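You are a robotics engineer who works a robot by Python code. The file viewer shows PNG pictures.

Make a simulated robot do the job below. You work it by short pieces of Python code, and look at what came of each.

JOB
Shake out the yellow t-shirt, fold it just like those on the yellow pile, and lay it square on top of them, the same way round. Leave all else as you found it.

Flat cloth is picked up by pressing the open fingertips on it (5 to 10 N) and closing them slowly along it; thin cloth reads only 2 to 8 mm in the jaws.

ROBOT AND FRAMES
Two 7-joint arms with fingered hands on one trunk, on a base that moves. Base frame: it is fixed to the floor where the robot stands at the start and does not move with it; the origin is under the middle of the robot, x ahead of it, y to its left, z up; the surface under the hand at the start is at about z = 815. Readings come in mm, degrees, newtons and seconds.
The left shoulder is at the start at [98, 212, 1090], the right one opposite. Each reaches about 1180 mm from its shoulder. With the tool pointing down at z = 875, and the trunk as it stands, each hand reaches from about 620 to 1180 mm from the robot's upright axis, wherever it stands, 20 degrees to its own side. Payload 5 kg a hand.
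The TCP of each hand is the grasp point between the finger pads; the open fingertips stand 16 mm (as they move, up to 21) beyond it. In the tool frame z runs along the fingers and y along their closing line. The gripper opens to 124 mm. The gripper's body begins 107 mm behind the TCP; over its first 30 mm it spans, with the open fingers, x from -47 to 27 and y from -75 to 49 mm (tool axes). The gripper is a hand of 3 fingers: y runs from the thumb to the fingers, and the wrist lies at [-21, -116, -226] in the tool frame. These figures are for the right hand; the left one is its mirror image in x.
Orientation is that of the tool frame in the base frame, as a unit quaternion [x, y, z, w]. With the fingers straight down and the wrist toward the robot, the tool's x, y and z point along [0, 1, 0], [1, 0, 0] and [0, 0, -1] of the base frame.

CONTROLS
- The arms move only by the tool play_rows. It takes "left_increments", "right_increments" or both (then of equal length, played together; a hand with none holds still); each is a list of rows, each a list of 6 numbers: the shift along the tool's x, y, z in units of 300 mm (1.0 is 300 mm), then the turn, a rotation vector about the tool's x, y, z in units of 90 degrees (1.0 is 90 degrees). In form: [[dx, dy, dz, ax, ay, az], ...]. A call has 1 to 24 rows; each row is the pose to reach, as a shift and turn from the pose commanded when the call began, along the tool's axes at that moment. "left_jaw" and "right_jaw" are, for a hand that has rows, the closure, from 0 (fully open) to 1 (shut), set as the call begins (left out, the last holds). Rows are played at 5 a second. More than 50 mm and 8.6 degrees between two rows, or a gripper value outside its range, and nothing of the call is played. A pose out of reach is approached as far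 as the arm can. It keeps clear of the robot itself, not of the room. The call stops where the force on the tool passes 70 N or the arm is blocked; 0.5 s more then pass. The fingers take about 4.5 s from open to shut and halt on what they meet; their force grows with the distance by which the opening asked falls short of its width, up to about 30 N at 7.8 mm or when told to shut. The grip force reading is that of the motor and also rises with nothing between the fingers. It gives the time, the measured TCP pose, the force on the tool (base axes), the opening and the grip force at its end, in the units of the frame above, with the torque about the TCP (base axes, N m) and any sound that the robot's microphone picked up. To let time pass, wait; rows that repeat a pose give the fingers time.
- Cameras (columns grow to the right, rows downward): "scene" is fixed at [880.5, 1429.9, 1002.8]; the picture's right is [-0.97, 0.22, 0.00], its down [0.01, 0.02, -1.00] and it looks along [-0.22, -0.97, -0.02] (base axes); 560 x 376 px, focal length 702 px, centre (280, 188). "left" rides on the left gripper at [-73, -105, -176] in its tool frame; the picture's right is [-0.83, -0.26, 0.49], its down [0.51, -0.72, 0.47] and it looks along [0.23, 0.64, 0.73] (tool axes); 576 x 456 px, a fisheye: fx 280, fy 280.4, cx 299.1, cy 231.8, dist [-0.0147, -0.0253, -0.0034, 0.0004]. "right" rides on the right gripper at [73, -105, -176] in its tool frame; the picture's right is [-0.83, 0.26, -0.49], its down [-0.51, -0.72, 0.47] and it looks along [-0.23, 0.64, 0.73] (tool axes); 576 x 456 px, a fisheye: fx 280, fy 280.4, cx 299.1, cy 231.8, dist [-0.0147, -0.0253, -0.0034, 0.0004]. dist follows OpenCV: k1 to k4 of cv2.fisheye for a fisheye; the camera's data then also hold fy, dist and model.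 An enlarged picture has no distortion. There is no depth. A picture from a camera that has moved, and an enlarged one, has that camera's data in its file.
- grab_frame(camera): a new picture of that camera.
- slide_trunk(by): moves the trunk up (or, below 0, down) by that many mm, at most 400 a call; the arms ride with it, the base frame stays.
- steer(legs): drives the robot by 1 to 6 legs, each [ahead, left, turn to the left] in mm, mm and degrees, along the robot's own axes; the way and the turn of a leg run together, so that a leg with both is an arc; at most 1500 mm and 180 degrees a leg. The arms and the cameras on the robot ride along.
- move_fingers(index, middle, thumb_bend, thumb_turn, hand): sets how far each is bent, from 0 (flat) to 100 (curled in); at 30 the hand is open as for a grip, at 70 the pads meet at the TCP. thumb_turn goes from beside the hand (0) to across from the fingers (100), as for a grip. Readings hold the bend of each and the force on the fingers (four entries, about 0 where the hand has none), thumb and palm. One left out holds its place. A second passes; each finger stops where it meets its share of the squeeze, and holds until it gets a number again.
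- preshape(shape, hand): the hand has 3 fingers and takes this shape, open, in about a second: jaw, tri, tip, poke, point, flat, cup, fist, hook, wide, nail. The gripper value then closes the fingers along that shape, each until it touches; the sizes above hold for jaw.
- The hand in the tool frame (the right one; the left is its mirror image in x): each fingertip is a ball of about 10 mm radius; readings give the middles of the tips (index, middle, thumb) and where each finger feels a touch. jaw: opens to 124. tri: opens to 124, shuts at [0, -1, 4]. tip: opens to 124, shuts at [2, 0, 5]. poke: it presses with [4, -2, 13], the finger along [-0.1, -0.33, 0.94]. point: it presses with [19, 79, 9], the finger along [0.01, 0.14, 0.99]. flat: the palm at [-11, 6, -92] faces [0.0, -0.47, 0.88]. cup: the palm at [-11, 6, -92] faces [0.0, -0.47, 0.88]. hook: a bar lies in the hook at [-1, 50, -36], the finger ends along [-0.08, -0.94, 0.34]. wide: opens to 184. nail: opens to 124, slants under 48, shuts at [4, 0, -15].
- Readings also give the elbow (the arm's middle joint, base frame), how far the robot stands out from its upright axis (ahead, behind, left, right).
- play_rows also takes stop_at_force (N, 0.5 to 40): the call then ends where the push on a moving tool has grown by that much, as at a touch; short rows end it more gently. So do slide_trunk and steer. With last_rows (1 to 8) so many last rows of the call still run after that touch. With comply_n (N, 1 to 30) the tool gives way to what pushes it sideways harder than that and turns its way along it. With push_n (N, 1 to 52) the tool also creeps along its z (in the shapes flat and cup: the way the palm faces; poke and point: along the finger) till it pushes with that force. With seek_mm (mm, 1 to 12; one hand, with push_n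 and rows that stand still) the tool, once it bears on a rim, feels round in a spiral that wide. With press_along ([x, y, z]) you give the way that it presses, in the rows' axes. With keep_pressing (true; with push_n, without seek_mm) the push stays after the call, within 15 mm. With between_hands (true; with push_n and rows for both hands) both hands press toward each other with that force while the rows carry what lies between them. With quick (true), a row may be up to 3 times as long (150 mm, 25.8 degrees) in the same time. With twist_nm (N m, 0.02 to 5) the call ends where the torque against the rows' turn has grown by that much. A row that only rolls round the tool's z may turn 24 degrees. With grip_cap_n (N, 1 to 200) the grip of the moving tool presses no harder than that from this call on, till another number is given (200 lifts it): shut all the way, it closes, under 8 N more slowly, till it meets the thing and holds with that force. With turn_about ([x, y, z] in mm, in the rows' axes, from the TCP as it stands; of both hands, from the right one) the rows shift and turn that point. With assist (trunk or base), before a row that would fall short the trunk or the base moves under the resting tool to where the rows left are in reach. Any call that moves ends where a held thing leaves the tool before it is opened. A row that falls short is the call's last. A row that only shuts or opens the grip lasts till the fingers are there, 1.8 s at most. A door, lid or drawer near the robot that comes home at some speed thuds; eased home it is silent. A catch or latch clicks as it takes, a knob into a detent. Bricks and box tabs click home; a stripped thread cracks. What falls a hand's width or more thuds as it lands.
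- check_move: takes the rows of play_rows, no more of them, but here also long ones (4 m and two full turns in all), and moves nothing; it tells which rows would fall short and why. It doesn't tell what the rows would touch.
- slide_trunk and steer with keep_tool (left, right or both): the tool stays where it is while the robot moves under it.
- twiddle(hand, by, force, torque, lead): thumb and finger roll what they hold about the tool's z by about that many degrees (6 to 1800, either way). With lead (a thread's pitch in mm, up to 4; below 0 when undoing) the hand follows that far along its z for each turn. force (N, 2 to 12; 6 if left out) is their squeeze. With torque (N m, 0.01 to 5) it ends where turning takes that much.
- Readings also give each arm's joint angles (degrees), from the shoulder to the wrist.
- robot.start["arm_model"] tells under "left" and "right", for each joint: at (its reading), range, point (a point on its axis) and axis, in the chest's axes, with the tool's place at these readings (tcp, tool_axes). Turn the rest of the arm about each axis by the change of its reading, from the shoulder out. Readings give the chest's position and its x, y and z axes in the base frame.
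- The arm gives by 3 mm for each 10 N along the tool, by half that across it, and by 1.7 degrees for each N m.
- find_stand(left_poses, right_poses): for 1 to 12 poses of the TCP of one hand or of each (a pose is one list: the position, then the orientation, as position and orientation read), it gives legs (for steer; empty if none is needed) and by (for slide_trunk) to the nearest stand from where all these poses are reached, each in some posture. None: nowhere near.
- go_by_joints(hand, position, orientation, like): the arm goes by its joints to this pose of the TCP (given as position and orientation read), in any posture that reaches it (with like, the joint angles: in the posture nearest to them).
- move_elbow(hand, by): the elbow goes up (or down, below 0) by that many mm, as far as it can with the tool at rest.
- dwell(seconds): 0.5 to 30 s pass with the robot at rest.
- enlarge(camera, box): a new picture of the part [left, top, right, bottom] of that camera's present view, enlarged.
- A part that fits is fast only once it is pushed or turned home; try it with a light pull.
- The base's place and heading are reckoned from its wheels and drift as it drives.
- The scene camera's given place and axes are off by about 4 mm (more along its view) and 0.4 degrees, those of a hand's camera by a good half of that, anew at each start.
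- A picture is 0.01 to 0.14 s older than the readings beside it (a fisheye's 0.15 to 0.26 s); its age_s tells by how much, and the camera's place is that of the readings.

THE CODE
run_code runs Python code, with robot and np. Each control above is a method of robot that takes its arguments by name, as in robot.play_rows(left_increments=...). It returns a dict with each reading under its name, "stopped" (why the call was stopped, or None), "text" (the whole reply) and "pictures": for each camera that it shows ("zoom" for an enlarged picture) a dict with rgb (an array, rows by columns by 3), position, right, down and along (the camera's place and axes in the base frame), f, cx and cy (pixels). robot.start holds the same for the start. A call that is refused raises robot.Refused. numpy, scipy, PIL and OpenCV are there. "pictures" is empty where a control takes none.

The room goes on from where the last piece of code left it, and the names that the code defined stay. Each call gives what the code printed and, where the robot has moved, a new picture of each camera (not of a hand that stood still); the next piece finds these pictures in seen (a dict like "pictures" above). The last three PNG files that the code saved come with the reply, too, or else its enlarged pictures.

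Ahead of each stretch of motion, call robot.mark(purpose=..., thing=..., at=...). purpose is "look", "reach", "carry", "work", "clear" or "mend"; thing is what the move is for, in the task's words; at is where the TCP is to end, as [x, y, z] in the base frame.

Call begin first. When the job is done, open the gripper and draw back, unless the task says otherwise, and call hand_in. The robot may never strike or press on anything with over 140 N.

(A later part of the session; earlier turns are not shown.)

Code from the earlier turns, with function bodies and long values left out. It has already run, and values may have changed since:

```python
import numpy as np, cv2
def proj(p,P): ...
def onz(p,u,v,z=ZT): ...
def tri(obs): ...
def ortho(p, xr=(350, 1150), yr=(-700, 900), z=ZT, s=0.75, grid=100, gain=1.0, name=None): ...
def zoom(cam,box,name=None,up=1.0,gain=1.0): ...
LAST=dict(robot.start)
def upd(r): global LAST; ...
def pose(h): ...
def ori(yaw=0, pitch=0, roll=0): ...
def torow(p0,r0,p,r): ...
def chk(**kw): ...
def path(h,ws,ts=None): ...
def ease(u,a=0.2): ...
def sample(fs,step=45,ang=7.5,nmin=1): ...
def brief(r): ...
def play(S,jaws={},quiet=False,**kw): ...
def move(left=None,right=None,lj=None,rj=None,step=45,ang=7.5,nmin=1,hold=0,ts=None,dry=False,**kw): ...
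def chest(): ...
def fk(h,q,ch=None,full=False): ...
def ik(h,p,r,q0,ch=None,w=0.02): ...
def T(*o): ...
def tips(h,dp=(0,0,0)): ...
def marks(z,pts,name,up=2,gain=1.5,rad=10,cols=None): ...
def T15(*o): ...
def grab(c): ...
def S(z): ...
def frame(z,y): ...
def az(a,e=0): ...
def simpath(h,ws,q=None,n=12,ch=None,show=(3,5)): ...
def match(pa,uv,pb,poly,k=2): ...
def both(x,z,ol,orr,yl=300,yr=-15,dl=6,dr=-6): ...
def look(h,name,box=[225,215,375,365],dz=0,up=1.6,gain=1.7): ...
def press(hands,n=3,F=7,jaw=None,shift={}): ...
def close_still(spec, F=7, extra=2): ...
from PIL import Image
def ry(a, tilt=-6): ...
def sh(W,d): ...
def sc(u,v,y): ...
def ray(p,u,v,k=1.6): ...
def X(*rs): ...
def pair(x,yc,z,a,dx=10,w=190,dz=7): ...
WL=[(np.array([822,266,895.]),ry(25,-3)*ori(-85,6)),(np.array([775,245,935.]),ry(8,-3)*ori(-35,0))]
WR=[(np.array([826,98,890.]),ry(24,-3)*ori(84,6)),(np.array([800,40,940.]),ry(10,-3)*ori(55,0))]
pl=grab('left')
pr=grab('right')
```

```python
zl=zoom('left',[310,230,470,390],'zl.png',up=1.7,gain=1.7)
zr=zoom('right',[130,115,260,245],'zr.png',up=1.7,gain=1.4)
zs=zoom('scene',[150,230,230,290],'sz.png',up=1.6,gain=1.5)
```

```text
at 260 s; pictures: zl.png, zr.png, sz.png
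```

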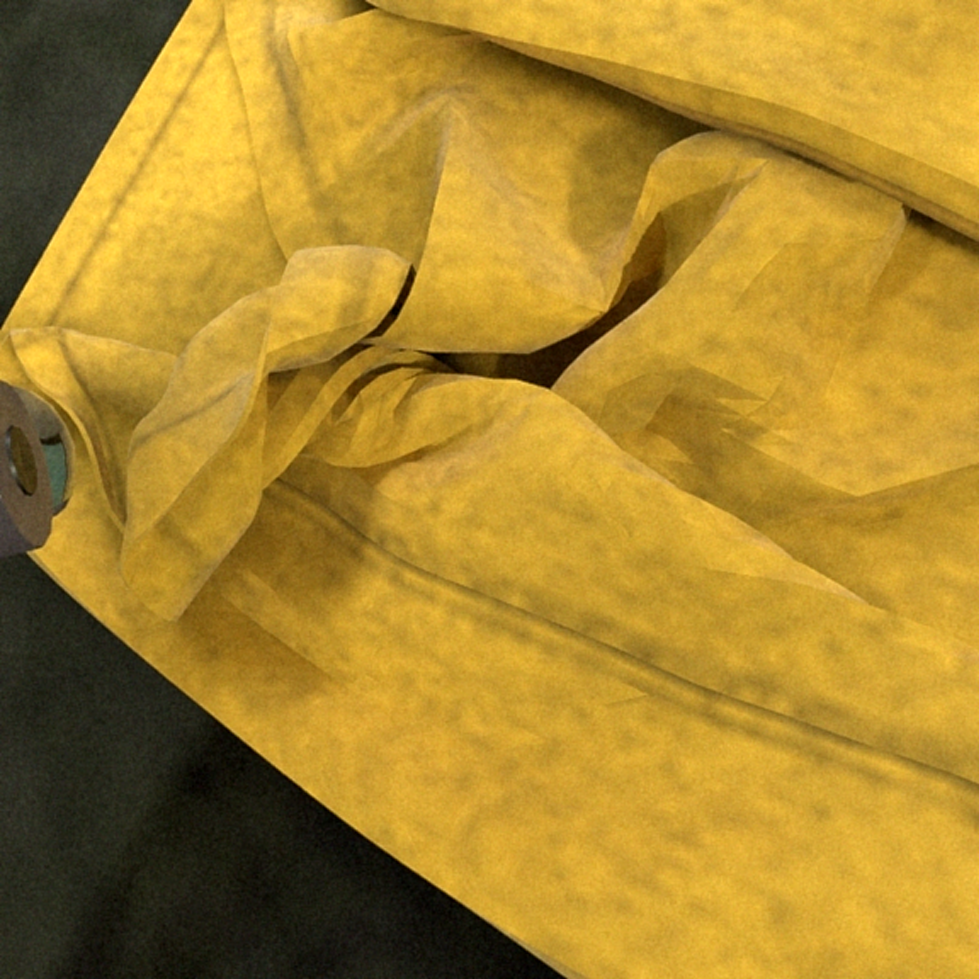

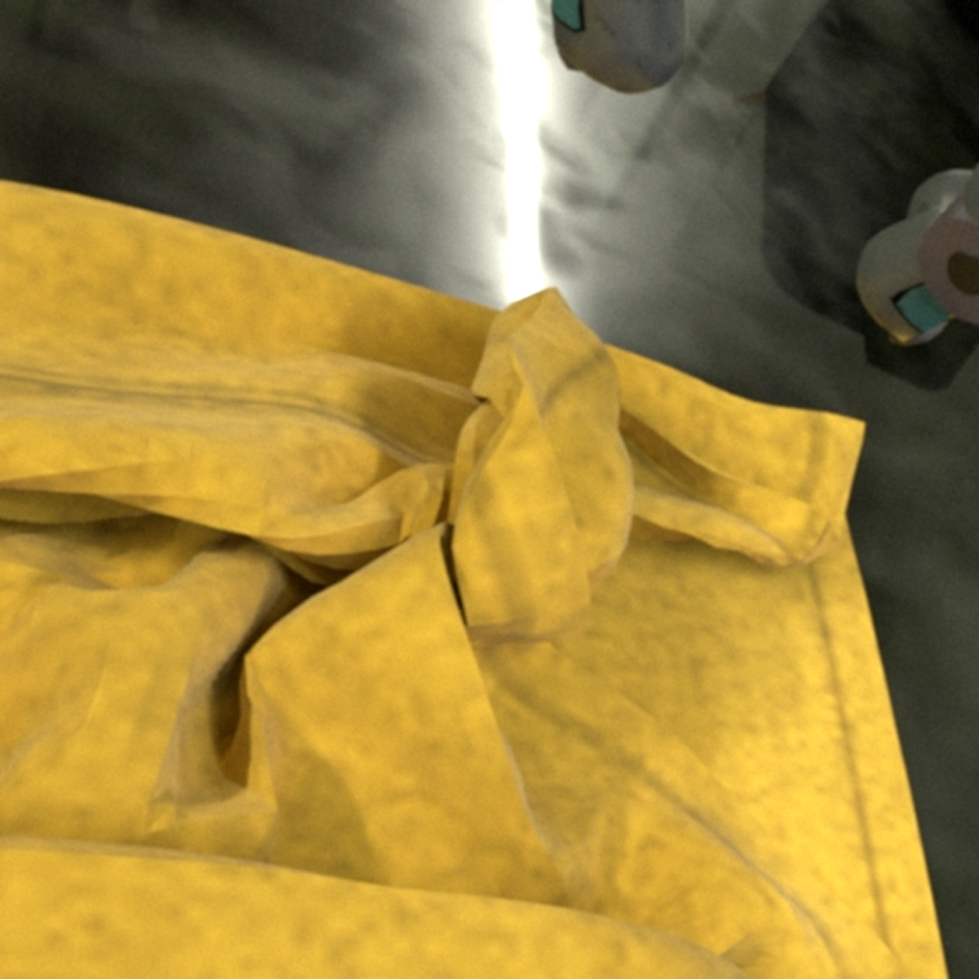

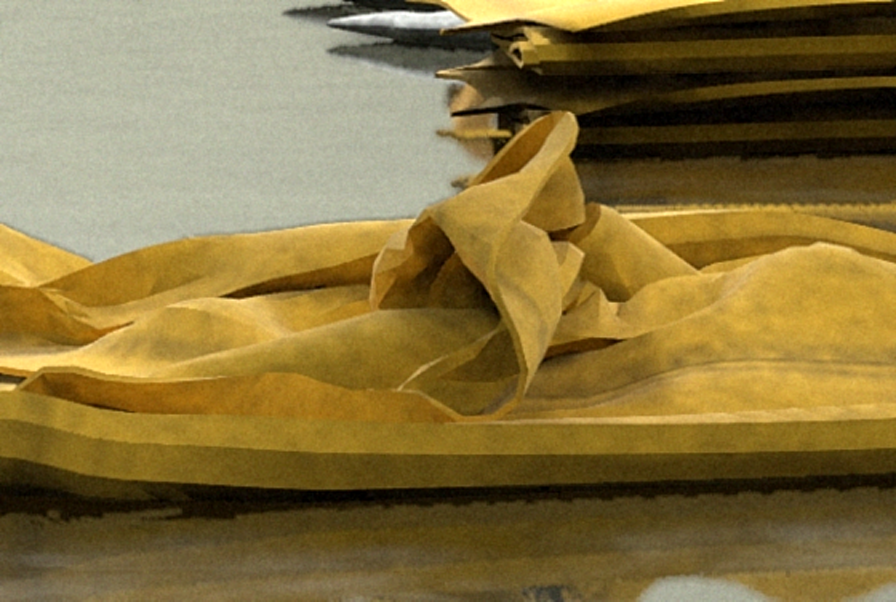

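```python
zsS=S(zs)
def rl(u,v): return ray(zl,u,v,1.7)
def rr(u,v): return ray(zr,u,v,1.7)
def rs(u,v): return ray(zsS,u,v,1.6)
print('tip',X(rl(175,620),rs(583,252)),X(rl(175,620),rr(553,288)),X(rl(175,620),rs(560,320)),X(rl(175,620),rr(498,312)))
print('top',X(rl(330,247),rs(565,113)),X(rl(270,290),rs(565,113)),X(rl(270,290),rr(515,345)),X(rl(270,370),rr(515,345)))
print('hem bend',X(rl(130,440),rs(430,205)),X(rl(130,440),rr(605,345)),X(rl(125,560),rs(497,280)),X(rl(125,560),rr(553,288)))
print('foot',X(rl(125,535),rs(500,415)))
print('R foot',X(rl(290,255),rr(590,600)),X(rl(410,265),rr(468,625)))
print('corner L',X(rl(10,335),rr(795,565)))
# epipolar curves: where the left-cam points fall in the scene zoom for heights
from PIL import ImageDraw
im=Image.open('sz.png').convert('RGB'); d=ImageDraw.Draw(im); im2=Image.open('zr.png').convert('RGB'); d2=ImageDraw.Draw(im2)
def pj(p,P,k):
    v=np.array(P)-np.array(p['position']); z=v@np.array(p['along'])
    return (p['cx']+p['f']*(v@np.array(p['right']))/z)*k,(p['cy']+p['f']*(v@np.array(p['down']))/z)*k
for (u,v),c in (((175,620),'red'),((125,560),'blue'),((130,440),'green'),((270,290),'white'),((265,370),'cyan'),((405,262),'magenta')):
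    o,dd=rl(u,v)
    for z in range(825,891,10):
        P=o+dd*(z-o[2])/dd[2]
        a=pj(zsS,P,1.6); d.ellipse([a[0]-3,a[1]-3,a[0]+3,a[1]+3],fill=c)
        a=pj(zr,P,1.7); d2.ellipse([a[0]-3,a[1]-3,a[0]+3,a[1]+3],fill=c)
        if z in(825,855,885): print(c,P.round(0),end=' ')
    print()
im.save('e1.png'); im2.save('e2.png')
```

```text
tip (array([751., 277., 854.]), [0.2, 0.2]) (array([765., 279., 840.]), [6.1, 6.1]) (array([755., 278., 843.]), [1.0, 1.0]) (array([763., 279., 832.]), [0.0, 0.0])
top (array([748., 200., 870.]), [3.3, 3.3]) (array([751., 214., 873.]), [5.2, 5.2]) (array([745., 215., 887.]), [3.2, 3.2]) (array([747., 227., 874.]), [0.4, 0.4])
hem bend (array([774., 253., 860.]), [1.2, 1.2]) (array([775., 252., 858.]), [1.9, 1.9]) (array([766., 274., 850.]), [2.2, 2.2]) (array([769., 274., 848.]), [0.9, 0.9])
foot (array([772., 273., 832.]), [9.5, 9.5])
R foot (array([773., 198., 841.]), [2.5, 2.5]) (array([749., 189., 838.]), [1.9, 1.9])
corner L (array([847., 247., 815.]), [7.9, 7.9])
red [766. 280. 825.] red [750. 276. 855.] red [734. 273. 885.] 
blue [784. 277. 825.] blue [766. 273. 855.] blue [748. 270. 885.] 
green [799. 254. 825.] green [779. 253. 855.] green [760. 252. 885.] 
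white [786. 205. 825.] white [768. 210. 855.] white [750. 214. 885.] 
cyan [777. 223. 825.] cyan [760. 225. 855.] cyan [742. 228. 885.] 
magenta [759. 185. 825.] magenta [744. 192. 855.] magenta [729. 199. 885.]
at 260 s; pictures: e1.png, e2.png
```

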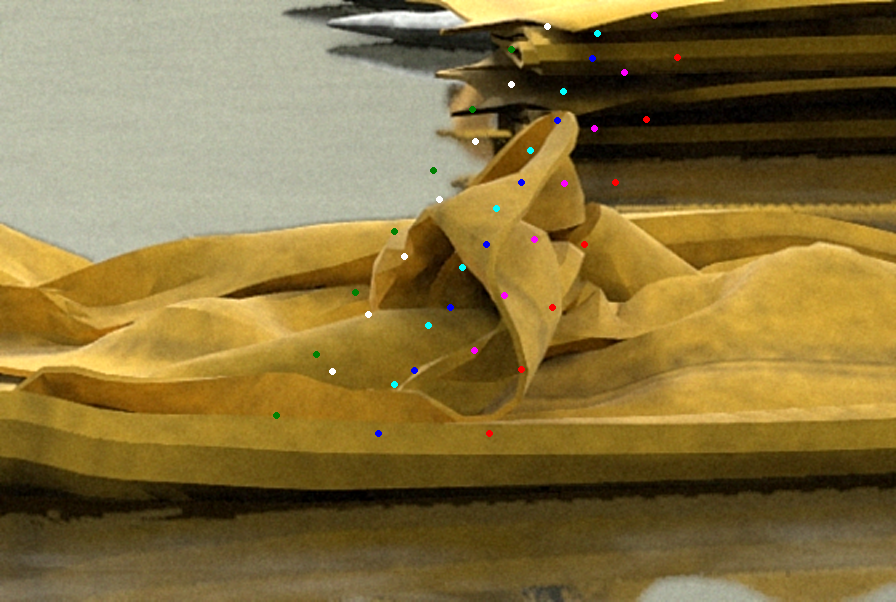

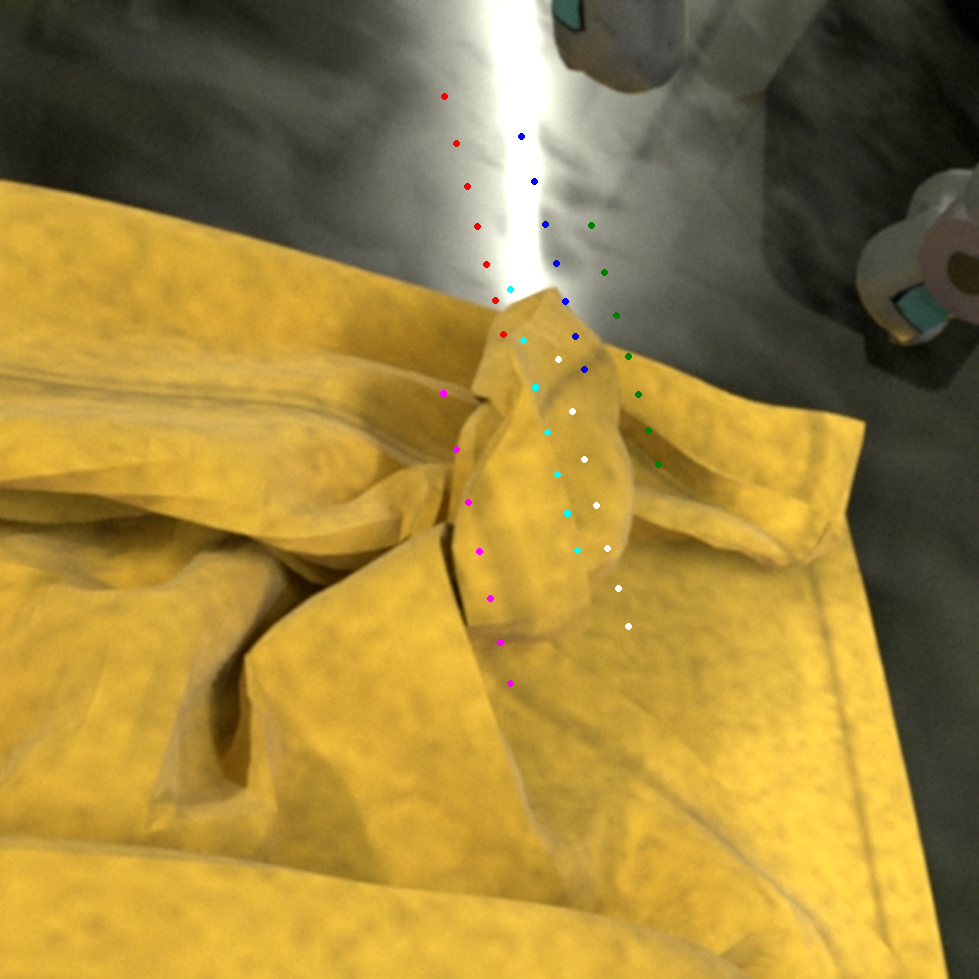

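```python
WL=[(np.array([764,259,895.]),ori(-15,0)),(np.array([763,262,856.]),ori(-12,0))]
WR=[(np.array([816,92,880.]),ori(60,3)),(np.array([818,100,838.]),ori(60,3))]
simpath('left',WL,n=2); simpath('right',WR,n=2)
robot.mark(purpose='reach',thing='yellow t-shirt: slumped hem corner of the left flap',at=[763,262,856])
r=move(left=WL,right=WR,lj=0.62,step=22,quiet=True)
r=robot.play_rows(right_increments=[[0,0,0,0,0,0]]*4,push_n=6,keep_pressing=True); upd(r); brief(r)
look('left','ll.png',dz=0)
zs=zoom('scene',[130,215,240,295],'sz.png',up=1.6,gain=1.5)
zr=zoom('right',[150,60,350,260],'zr.png',up=1.6,gain=1.4)
```

```text
[766. 255. 916.] [ 92  30 -42  77  50 -73   7] 0.0 [[279, 498, 990], [656, 317, 1137]]
   [763. 262. 856.] [ 89  29 -43  77  43 -73  18] 0.0 [[269, 493, 965], [654, 307, 1081]]
   [814.  85. 896.] [114  15 -81  46 100 -54 -35] 0.0 [[361, -229, 1120], [758, -33, 1115]]
   [818. 100. 838.] [111   9 -81  37 104 -54 -43] 0.0 [[364, -187, 1094], [773, -21, 1057]]
t 263.5 stopped None
 left p[762.9, 262.8, 856.1] F[0.5, -0.3, 0.3] gap 44.8 grip 0.0 ff[0.1, 0.0, 0.1, 0.0, 0.0, 0.0] j[89, 29, -42, 76, 43, -74, 17] el[270, 489, 961]
 right p[818.1, 100.8, 828.2] F[0.1, -0.2, 0.3] gap 28.0 grip 0.1 ff[0.0, 0.0, 0.1, 0.0, 0.0, 0.0] j[110, 9, -80, 36, 103, -54, -43] el[363, -183, 1088] 
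 [-190.4, 67.8, -0.1] [-123.7, 69.0, 1184.1] ["right joints allow a turn about the tool's z of: [120.0, -10.0]", 'stops so far: 1']
at 264 s; pictures: scene, right, left, ll.png, sz.png, zr.png
```

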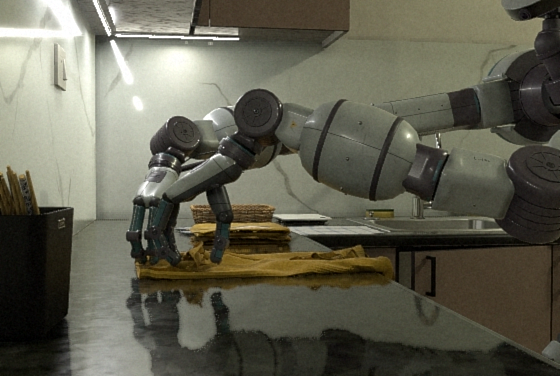

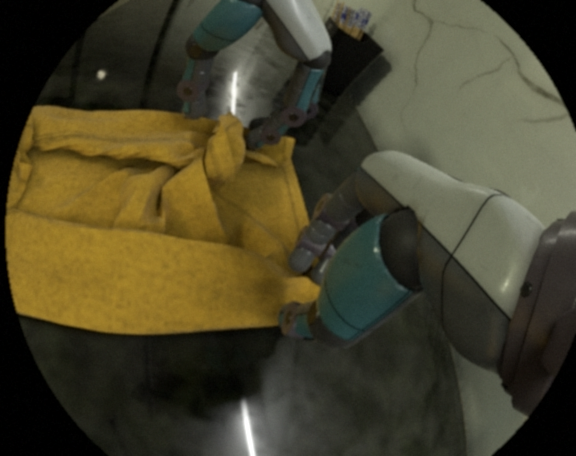

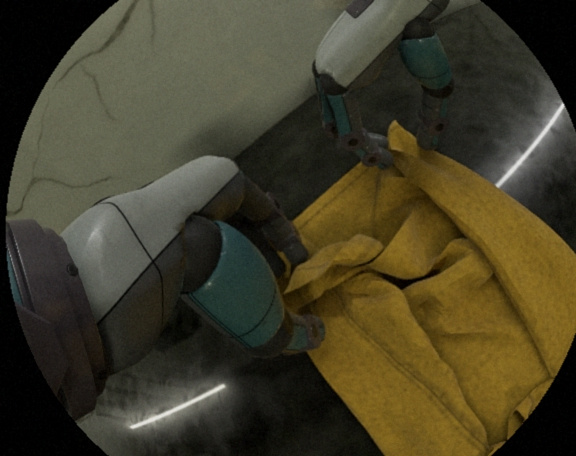

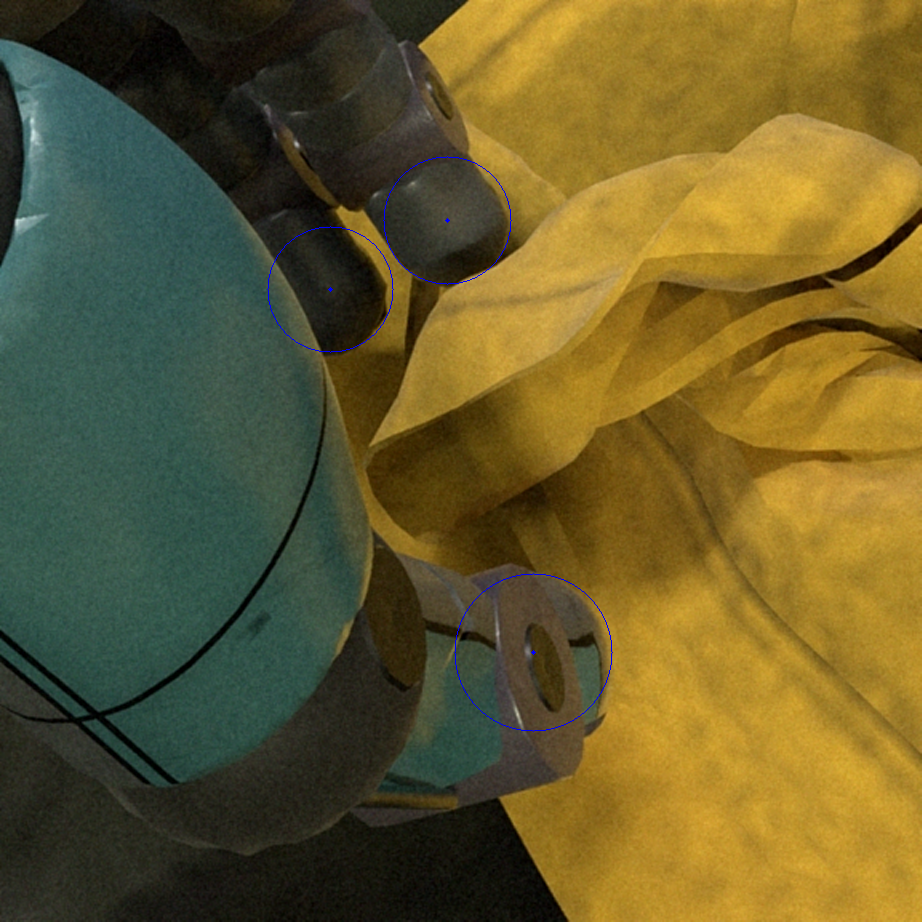

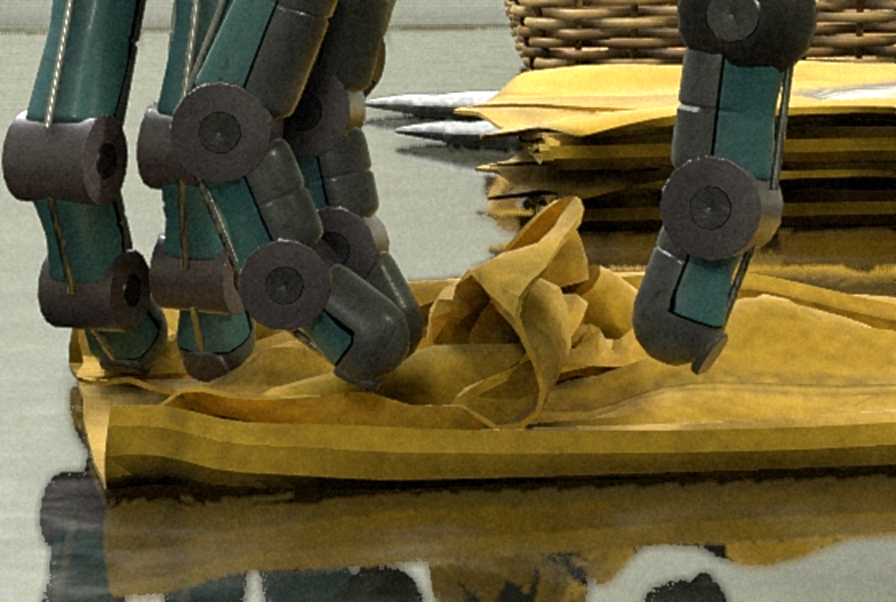

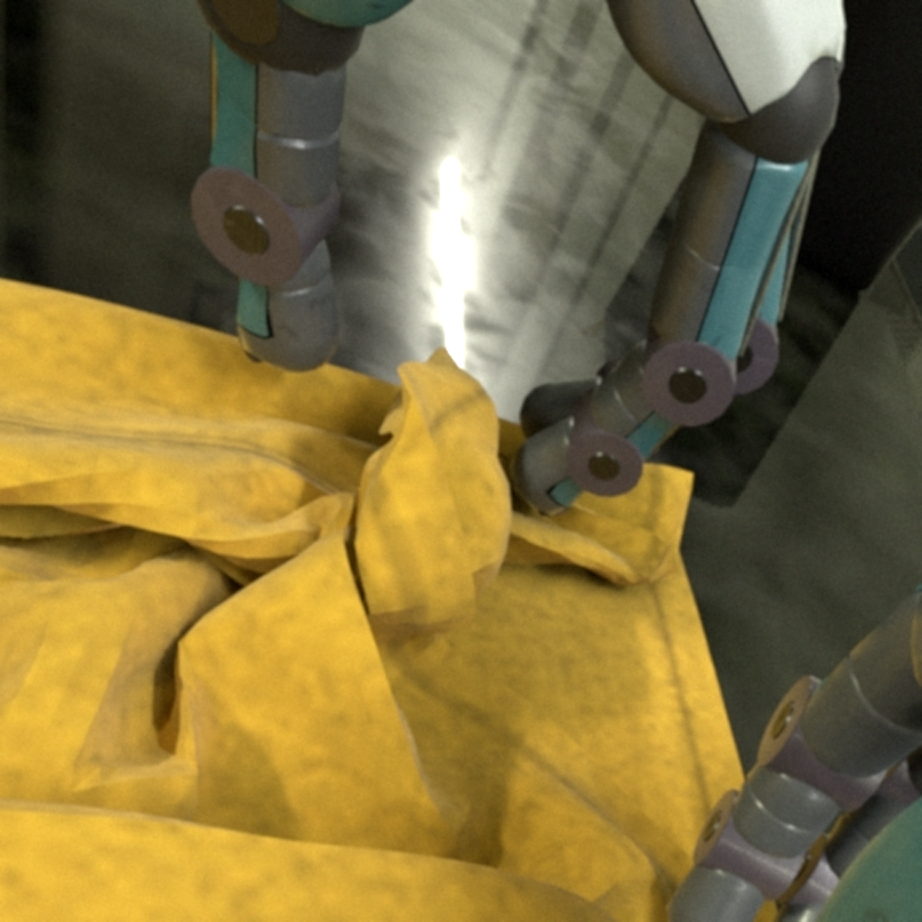

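```python
robot.mark(purpose='mend',thing='yellow t-shirt: straighten the inner layer at the hem',at=[850,315,856])
r=robot.play_rows(right_increments=[[0,0,0,0,0,0]]*3,push_n=6,keep_pressing=True); upd(r); brief(r)
r=move(left=[(np.array([764,263,853.]),ori(-12,0))],lj=1.0,nmin=2,hold=8)
print(LAST['left_fingertips'])
WL=[(np.array([800,282,872.]),ori(-14,4)),(np.array([846,305,862.]),ori(-16,8))]
r=move(left=WL,step=18)
print(LAST['left_fingertips'])
pl=grab('left'); pr=grab('right')
a=ortho(pl,xr=(550,920),yr=(0,400),z=828,s=2,grid=50,gain=1.4,name='ol.png')
zs=zoom('scene',[110,205,270,300],'sz.png',up=1.6,gain=1.5)
zr=zoom('right',[110,60,350,300],'zr.png',up=1.6,gain=1.4)
```

```text
t 264.4 stopped None
 left p[762.6, 262.8, 856.5] F[0.5, -0.1, 0.2] gap 44.8 grip 0.0 ff[0.1, 0.0, 0.1, 0.1, 0.0, 0.0] j[89, 29, -42, 76, 43, -74, 17] el[270, 489, 961]
 right p[817.8, 100.8, 827.7] F[-0.4, -0.4, 6.1] gap 28.2 grip 0.0 ff[0.0, 0.0, 0.0, 0.0, 2.4, 0.1] j[110, 9, -80, 36, 103, -54, -43] el[363, -181, 1087] 
 [-190.4, 67.8, -0.1] [-124.2, 69.0, 1184.1] ["right joints allow a turn about the tool's z of: [120.0, -10.0]", 'stops so far: 1']
t 267.7 stopped None
 left p[764.5, 262.1, 852.8] F[0.2, 0.0, 0.4] gap 0.0 grip 29.8 ff[0.1, 0.0, 0.0, 0.1, 0.0, 0.1] j[88, 29, -42, 76, 42, -73, 17] el[269, 488, 958]
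 right p[818.1, 101.0, 827.8] F[0.3, 0.0, 6.0] gap 28.0 grip 0.0 ff[0.1, 0.1, 0.0, 0.1, 2.2, 0.0] j[110, 9, -80, 36, 103, -54, -43] el[363, -181, 1087] 
 [-190.4, 67.8, -0.1] [-124.2, 69.1, 1184.1] ["left joints allow a turn about the tool's z of: [80.0, -100.0]", 'stops so far: 1']
[[-10.0, 4.3, 5.8], [14.7, 0.9, 2.2], [1.5, -8.4, 4.3]]
t 269.8 stopped None
 left p[845.3, 305.7, 862.0] F[-0.1, -0.1, 0.2] gap 0.0 grip 29.6 ff[0.0, 0.1, 0.1, 0.0, 0.0, 0.1] j[92, 26, -40, 61, 47, -60, 2] el[290, 471, 983]
 right p[818.1, 101.3, 827.9] F[1.0, -0.1, 5.5] gap 27.8 grip 0.2 ff[0.0, 0.1, 0.0, 0.0, 2.0, 0.0] j[110, 9, -80, 35, 103, -54, -43] el[363, -180, 1088] 
 [-190.4, 67.8, -0.1] [-124.2, 69.4, 1184.9] ["left joints allow a turn about the tool's z of: [50.0, -110.0]", 'stops so far: 1']
[[-8.8, 3.7, 4.9], [14.7, 0.9, 2.2], [1.0, -9.5, 4.0]]
at 270 s; pictures: scene, left, ol.png, sz.png, zr.png
```

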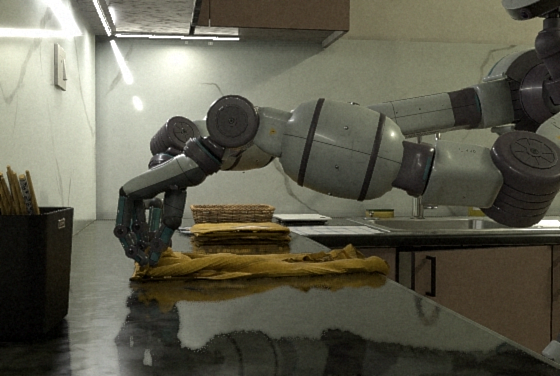

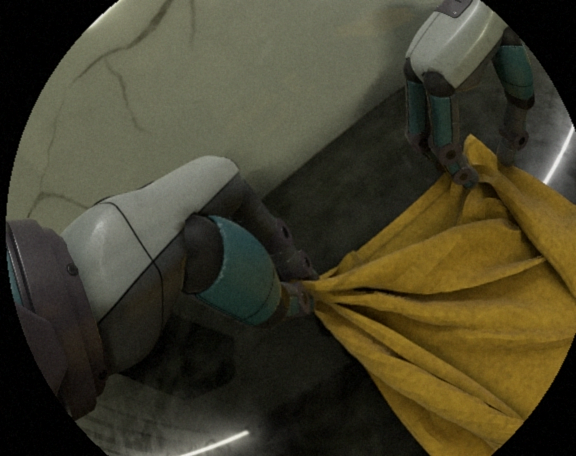

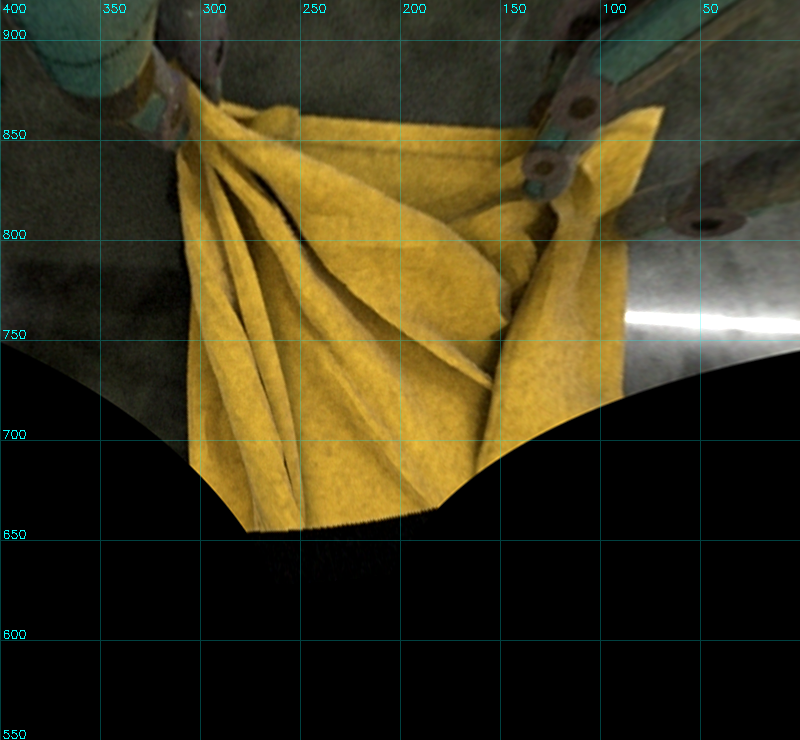

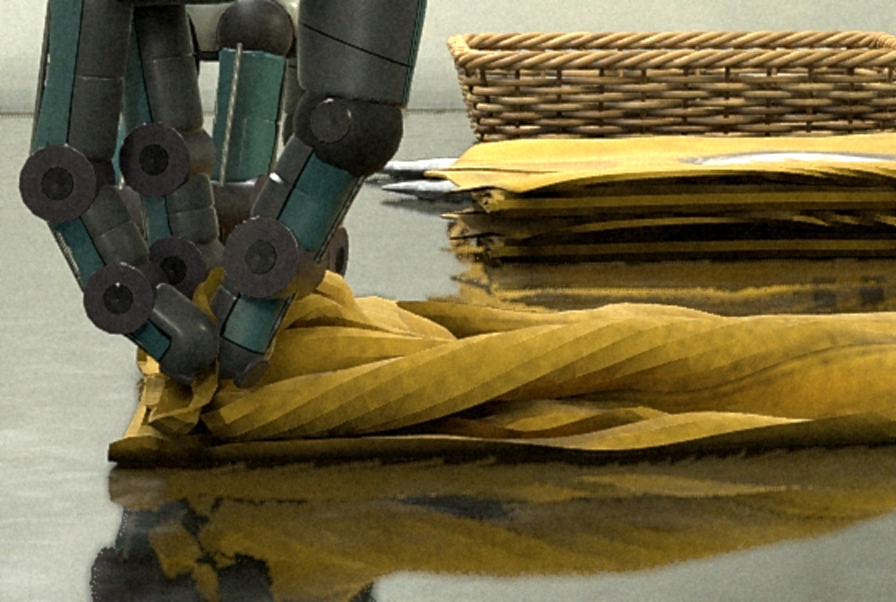

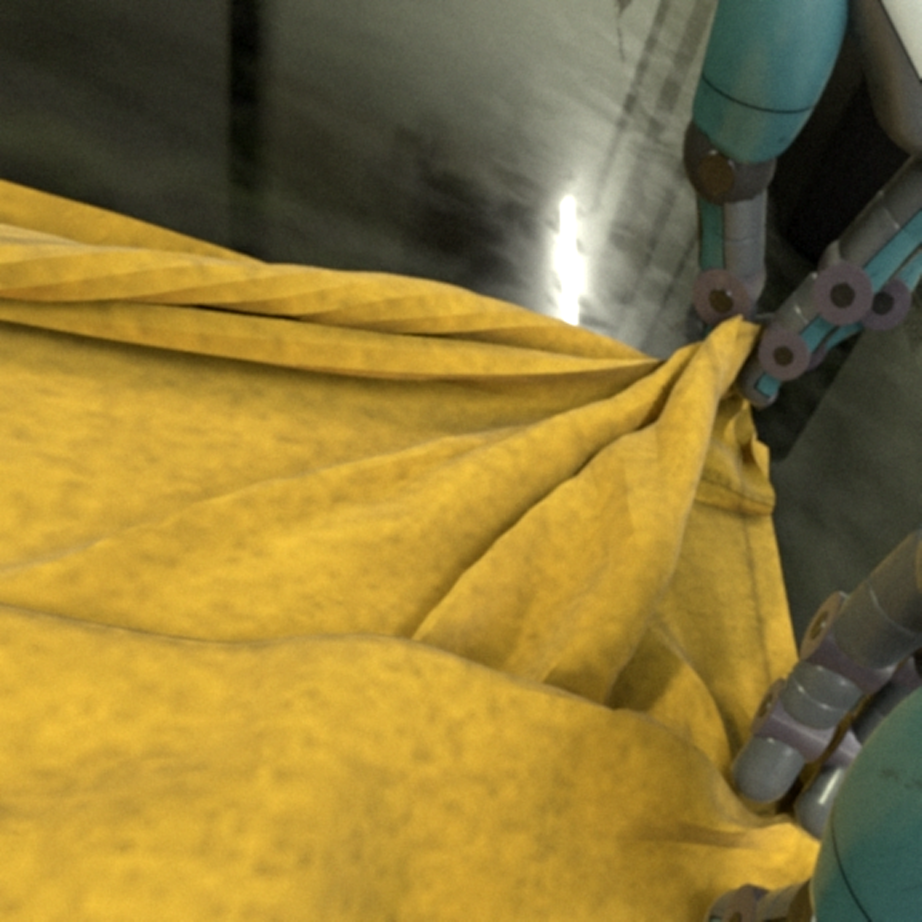

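```python
robot.mark(purpose='mend',thing='yellow t-shirt: fold the left flap in again',at=[840,186,858])
WR=[(np.array([812,90,870.]),ori(60,3)),(np.array([770,10,960.]),ori(55,-3))]
WL=[(np.array([842,280,890.]),ori(-20,8)),(np.array([840,235,890.]),ori(-26,6)),(np.array([840,190,862.]),ori(-32,4))]
r=move(right=WR,step=40,quiet=True)
r=move(left=WL,step=20)
print(LAST['left_fingertips'])
pl=grab('left'); pr=grab('right')
a=ortho(pl,xr=(400,920),yr=(0,400),z=828,s=1.8,grid=50,gain=1.4,name='ol.png')
b=ortho(pr,xr=(400,920),yr=(0,400),z=828,s=1.8,grid=50,gain=1.4,name='or.png')
zs=zoom('scene',[110,205,410,310],'sz.png',up=1.8,gain=1.5)
```

```text
t 275.1 stopped None
 left p[840.6, 189.7, 862.0] F[0.3, 0.2, 0.2] gap 0.0 grip 29.2 ff[0.0, 0.0, 0.1, 0.0, 0.0, 0.0] j[96, 18, -43, 54, 55, -63, -12] el[323, 406, 1002]
 right p[770.1, 8.6, 955.8] F[-0.1, -0.1, -0.1] gap 28.5 grip 0.0 ff[0.0, 0.0, 0.0, 0.1, 0.0, 0.0] j[119, 24, -84, 59, 99, -62, -24] el[343, -307, 1162] 
 [-190.4, 67.8, -0.1] [-123.7, 69.0, 1185.5] ["left joints allow a turn about the tool's z of: [40.0, -100.0]", 'stops so far: 1']
[[-8.8, 3.7, 4.9], [15.5, 1.4, 3.9], [2.8, -9.7, 4.3]]
at 275 s; pictures: scene, right, left, ol.png, or.png, sz.png
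```

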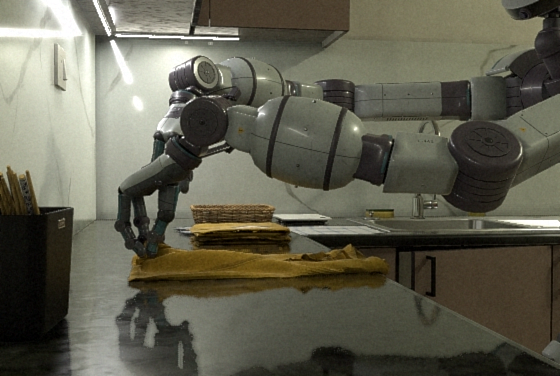

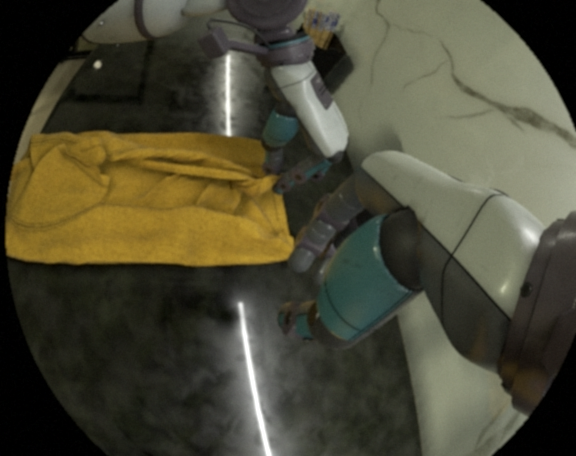

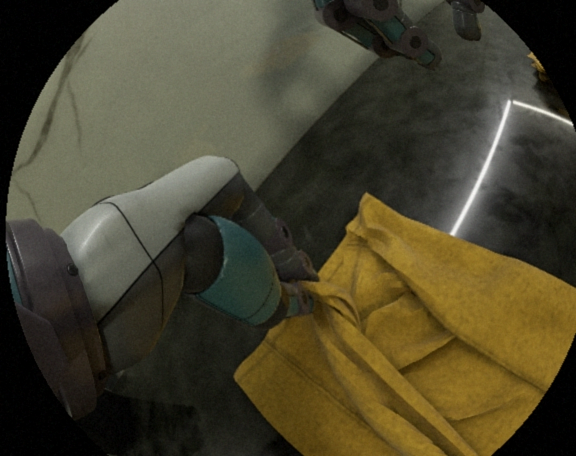

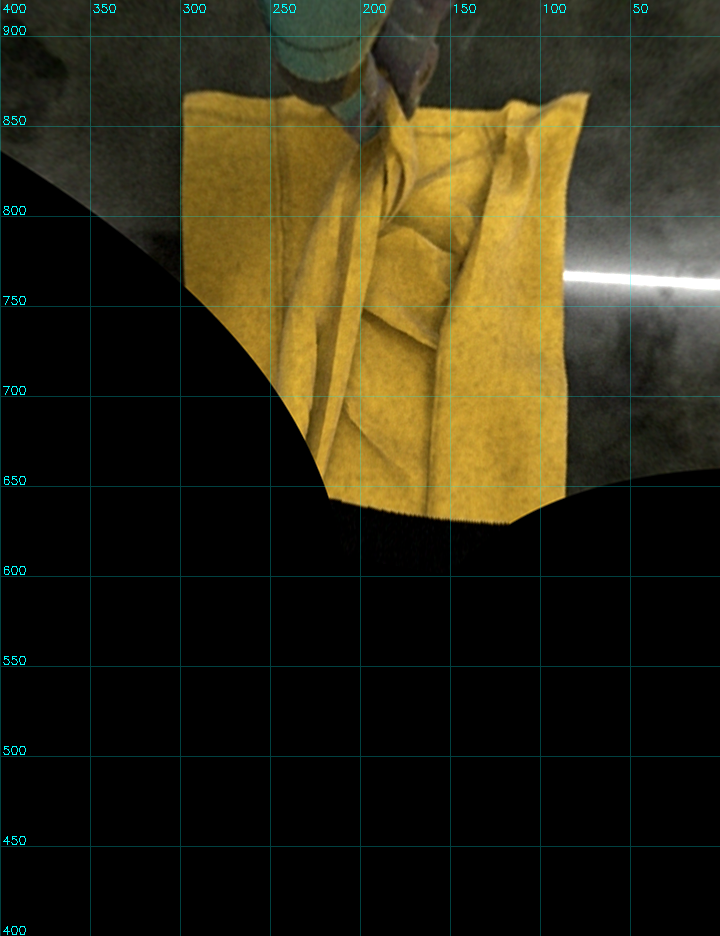

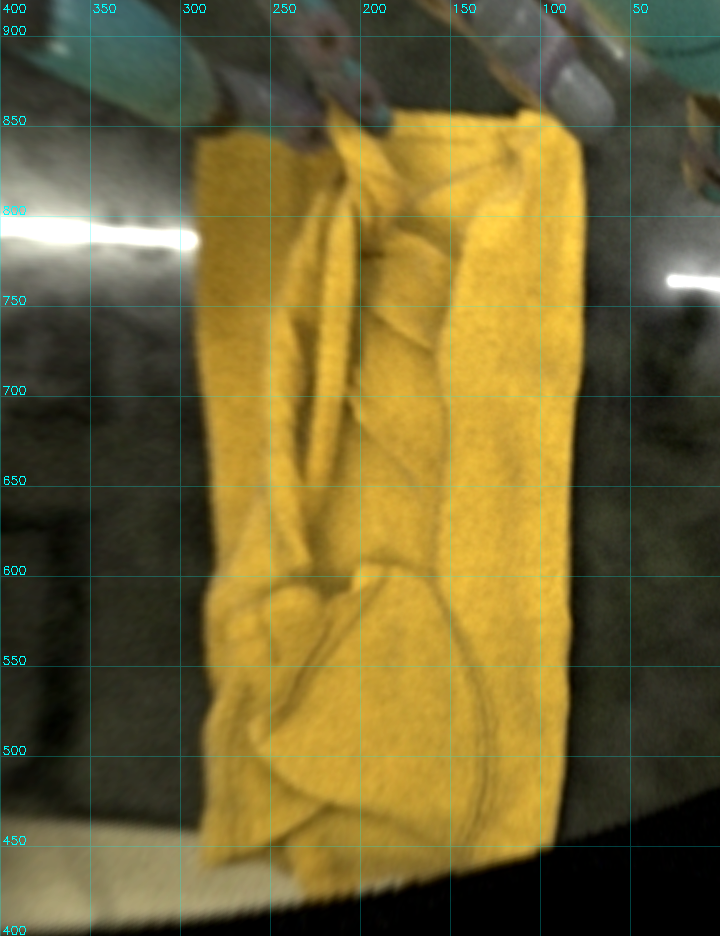

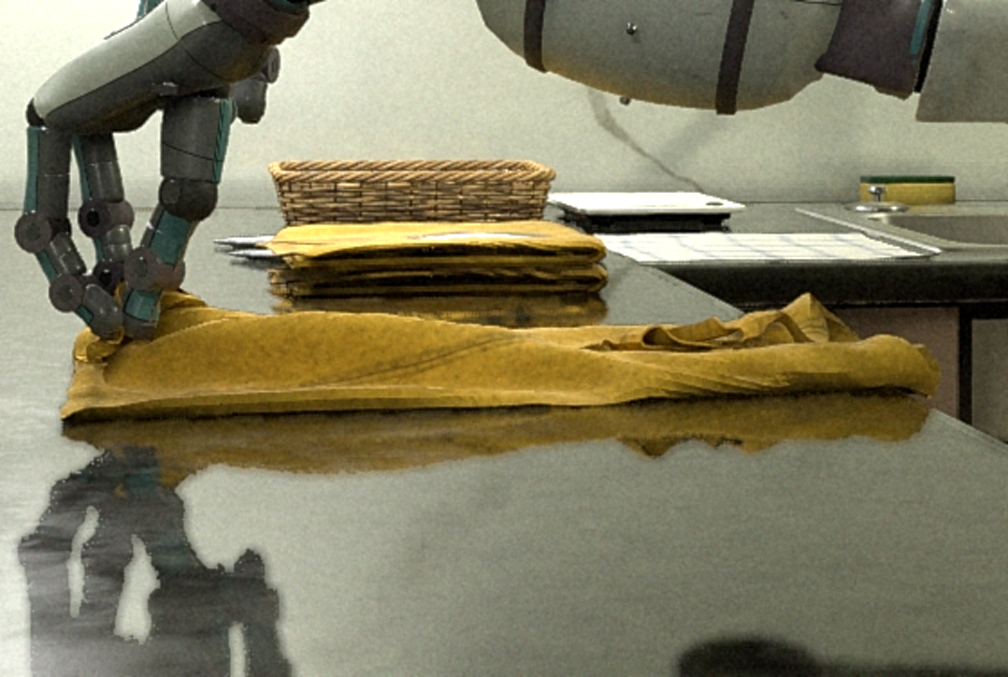

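```python
WL=[(np.array([844,170,862.]),ori(-35,4)),(np.array([846,153,852.]),ori(-38,4))]
robot.mark(purpose='mend',thing='yellow t-shirt: fold the left flap in again',at=[846,153,852])
r=move(left=WL,step=14)
print(LAST['left_fingertips'])
pl=grab('left'); pr=grab('right')
a=ortho(pl,xr=(600,920),yr=(0,400),z=826,s=2,grid=50,gain=1.4,name='ol.png')
b=ortho(pr,xr=(400,920),yr=(0,400),z=826,s=1.8,grid=50,gain=1.4,name='or.png')
zs=zoom('scene',[110,205,270,300],'sz.png',up=1.6,gain=1.5)
```

```text
t 276.4 stopped None
 left p[845.5, 152.8, 852.9] F[0.1, 0.1, 0.6] gap 0.0 grip 30.6 ff[0.0, 0.0, 0.0, 0.0, 0.1, 0.0] j[98, 14, -43, 49, 58, -62, -20] el[334, 374, 1009]
 right p[770.2, 8.6, 955.8] F[-0.2, -0.1, 0.3] gap 28.5 grip 0.1 ff[0.0, 0.0, 0.0, 0.0, 0.0, 0.1] j[119, 24, -84, 59, 99, -62, -24] el[343, -307, 1162] 
 [-190.4, 67.8, -0.1] [-123.7, 69.0, 1185.5] ["left joints allow a turn about the tool's z of: [30.0, -80.0]", 'stops so far: 1']
[[-8.8, 3.7, 4.9], [15.5, 1.4, 3.9], [2.0, -8.9, 4.6]]
at 276 s; pictures: scene, left, ol.png, or.png, sz.png
```

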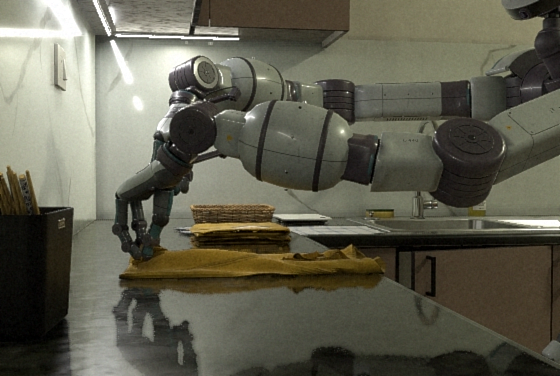

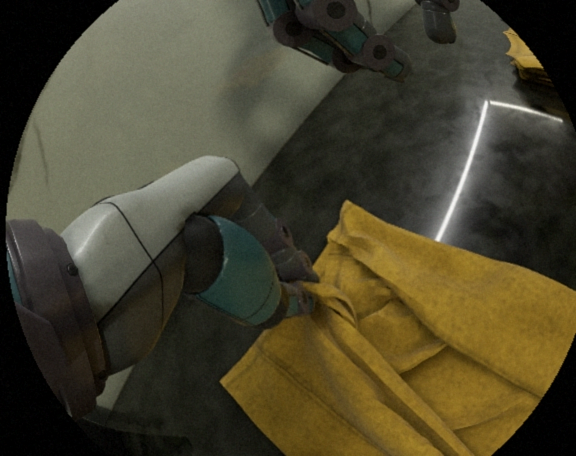

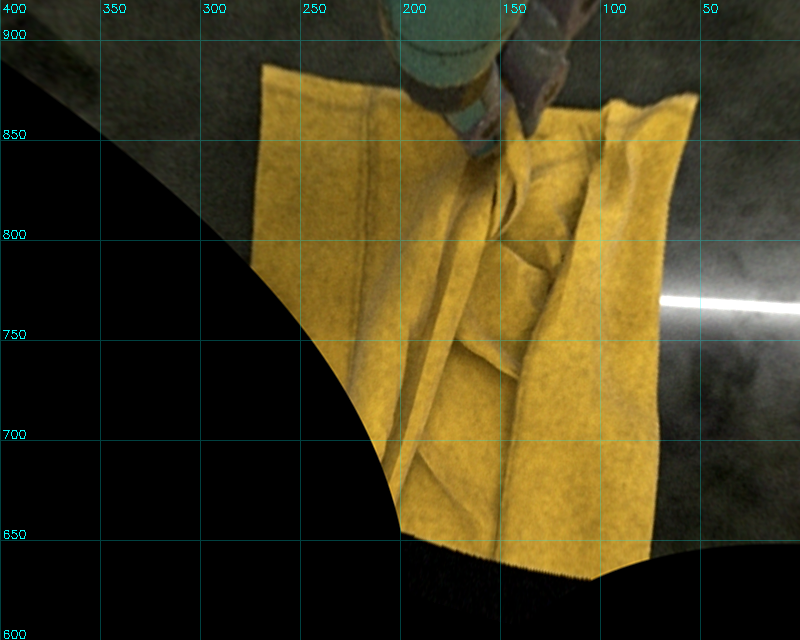

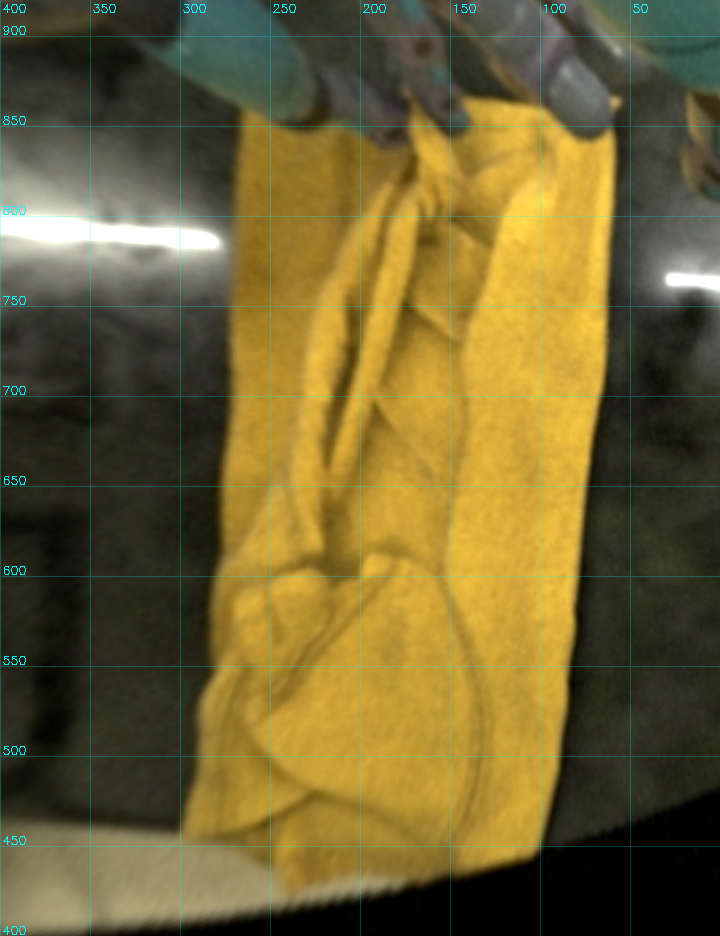

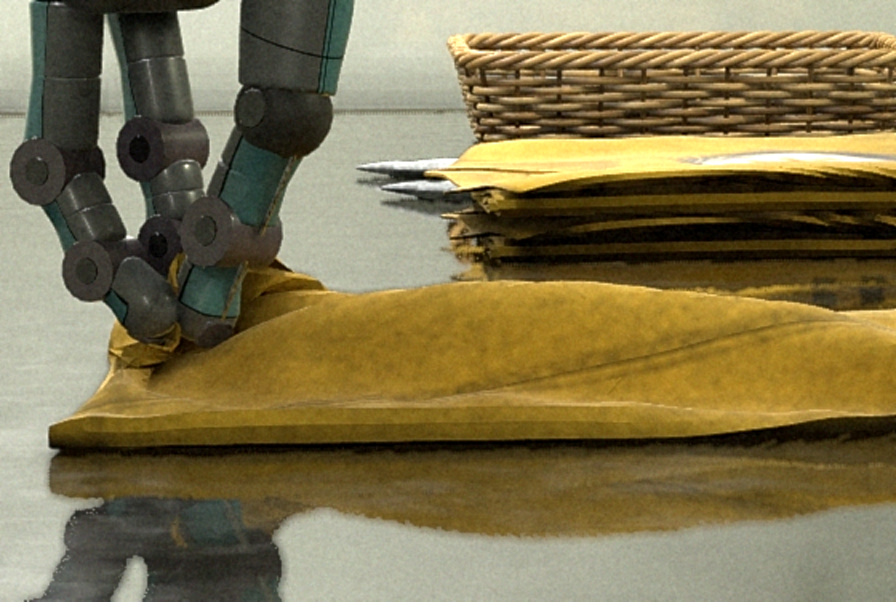

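```python
robot.mark(purpose='reach',thing='yellow t-shirt: hem, left and right',at=[854,88,880])
r=move(left=[(np.array([848,154,851.]),ori(-38,4))],lj=0.72,nmin=2,hold=4,quiet=True)
WL=[(np.array([852,165,895.]),ori(-35,3)),(np.array([868,226,890.]),ori(-24,0))]
WR=[(np.array([815,30,935.]),ori(40,0)),(np.array([854,86,885.]),ori(16,0))]
simpath('left',WL,n=2); simpath('right',WR,n=2)
move(left=WL,right=WR,step=22,dry=True)
r=move(left=WL,right=WR,lj=0.70,rj=0.70,step=22)
pl=grab('left'); pr=grab('right')
a=ortho(pl,xr=(700,920),yr=(0,320),z=824,s=2.5,grid=20,gain=1.4,name='ol.png')
b=ortho(pr,xr=(700,920),yr=(0,320),z=824,s=2.5,grid=20,gain=1.4,name='or.png')
im=Image.new('RGB',(800,1100)); im.paste(Image.open('ol.png'),(0,0)); im.paste(Image.open('or.png'),(0,550)); im.save('o2.png')
zs=zoom('scene',[100,205,260,300],'sz.png',up=1.6,gain=1.5)
print(tips('left').round(0),tips('right').round(0))
```

```text
[854. 170. 895.] [100  14 -41  48  54 -66 -15] 0.0 [[341, 373, 1030], [760, 257, 1115]]
   [868. 226. 890.] [102  15 -40  44  50 -67 -10] 0.0 [[343, 381, 1041], [771, 293, 1115]]
   [824.  38. 927.] [119  19 -88  53  89 -53  -2] 0.0 [[357, -264, 1157], [742, -47, 1153]]
   [854.  86. 885.] [119  10 -94  46  76 -50  25] 0.0 [[369, -192, 1150], [749, 34, 1111]]
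9 rows: every row is in reach
left fingertips at the last pose, as now bent (base frame): [[890.0, 207.0, 886.0], [899.0, 228.0, 886.0], [843.0, 237.0, 887.0]]
right fingertips at the last pose, as now bent (base frame): [[874.0, 101.0, 880.0], [881.0, 77.0, 881.0], [831.0, 80.0, 882.0]]
t 280.0 stopped None
 left p[868.2, 225.5, 891.6] F[0.1, 0.0, 0.2] gap 37.5 grip 0.0 ff[0.0, 0.0, 0.1, 0.0, 0.1, 0.0] j[103, 16, -44, 44, 53, -65, -9] el[344, 388, 1049]
 right p[854.2, 86.0, 885.4] F[-0.3, 0.0, -0.1] gap 37.0 grip 0.1 ff[0.0, 0.0, 0.0, 0.0, 0.0, 0.1] j[119, 10, -95, 46, 77, -50, 26] el[370, -193, 1152] 
 [-190.4, 67.7, -0.1] [-123.7, 68.8, 1184.7] ["left joints allow a turn about the tool's z of: [20.0, -60.0]", "right joints allow a turn about the tool's z of: [60.0, -30.0]", 'stops so far: 1']
[[890. 205. 887.]
 [899. 228. 887.]
 [842. 238. 888.]] [[878. 103. 881.]
 [886.  79. 881.]
 [826.  78. 882.]]
at 280 s; pictures: scene, right, left, or.png, o2.png, sz.png
```

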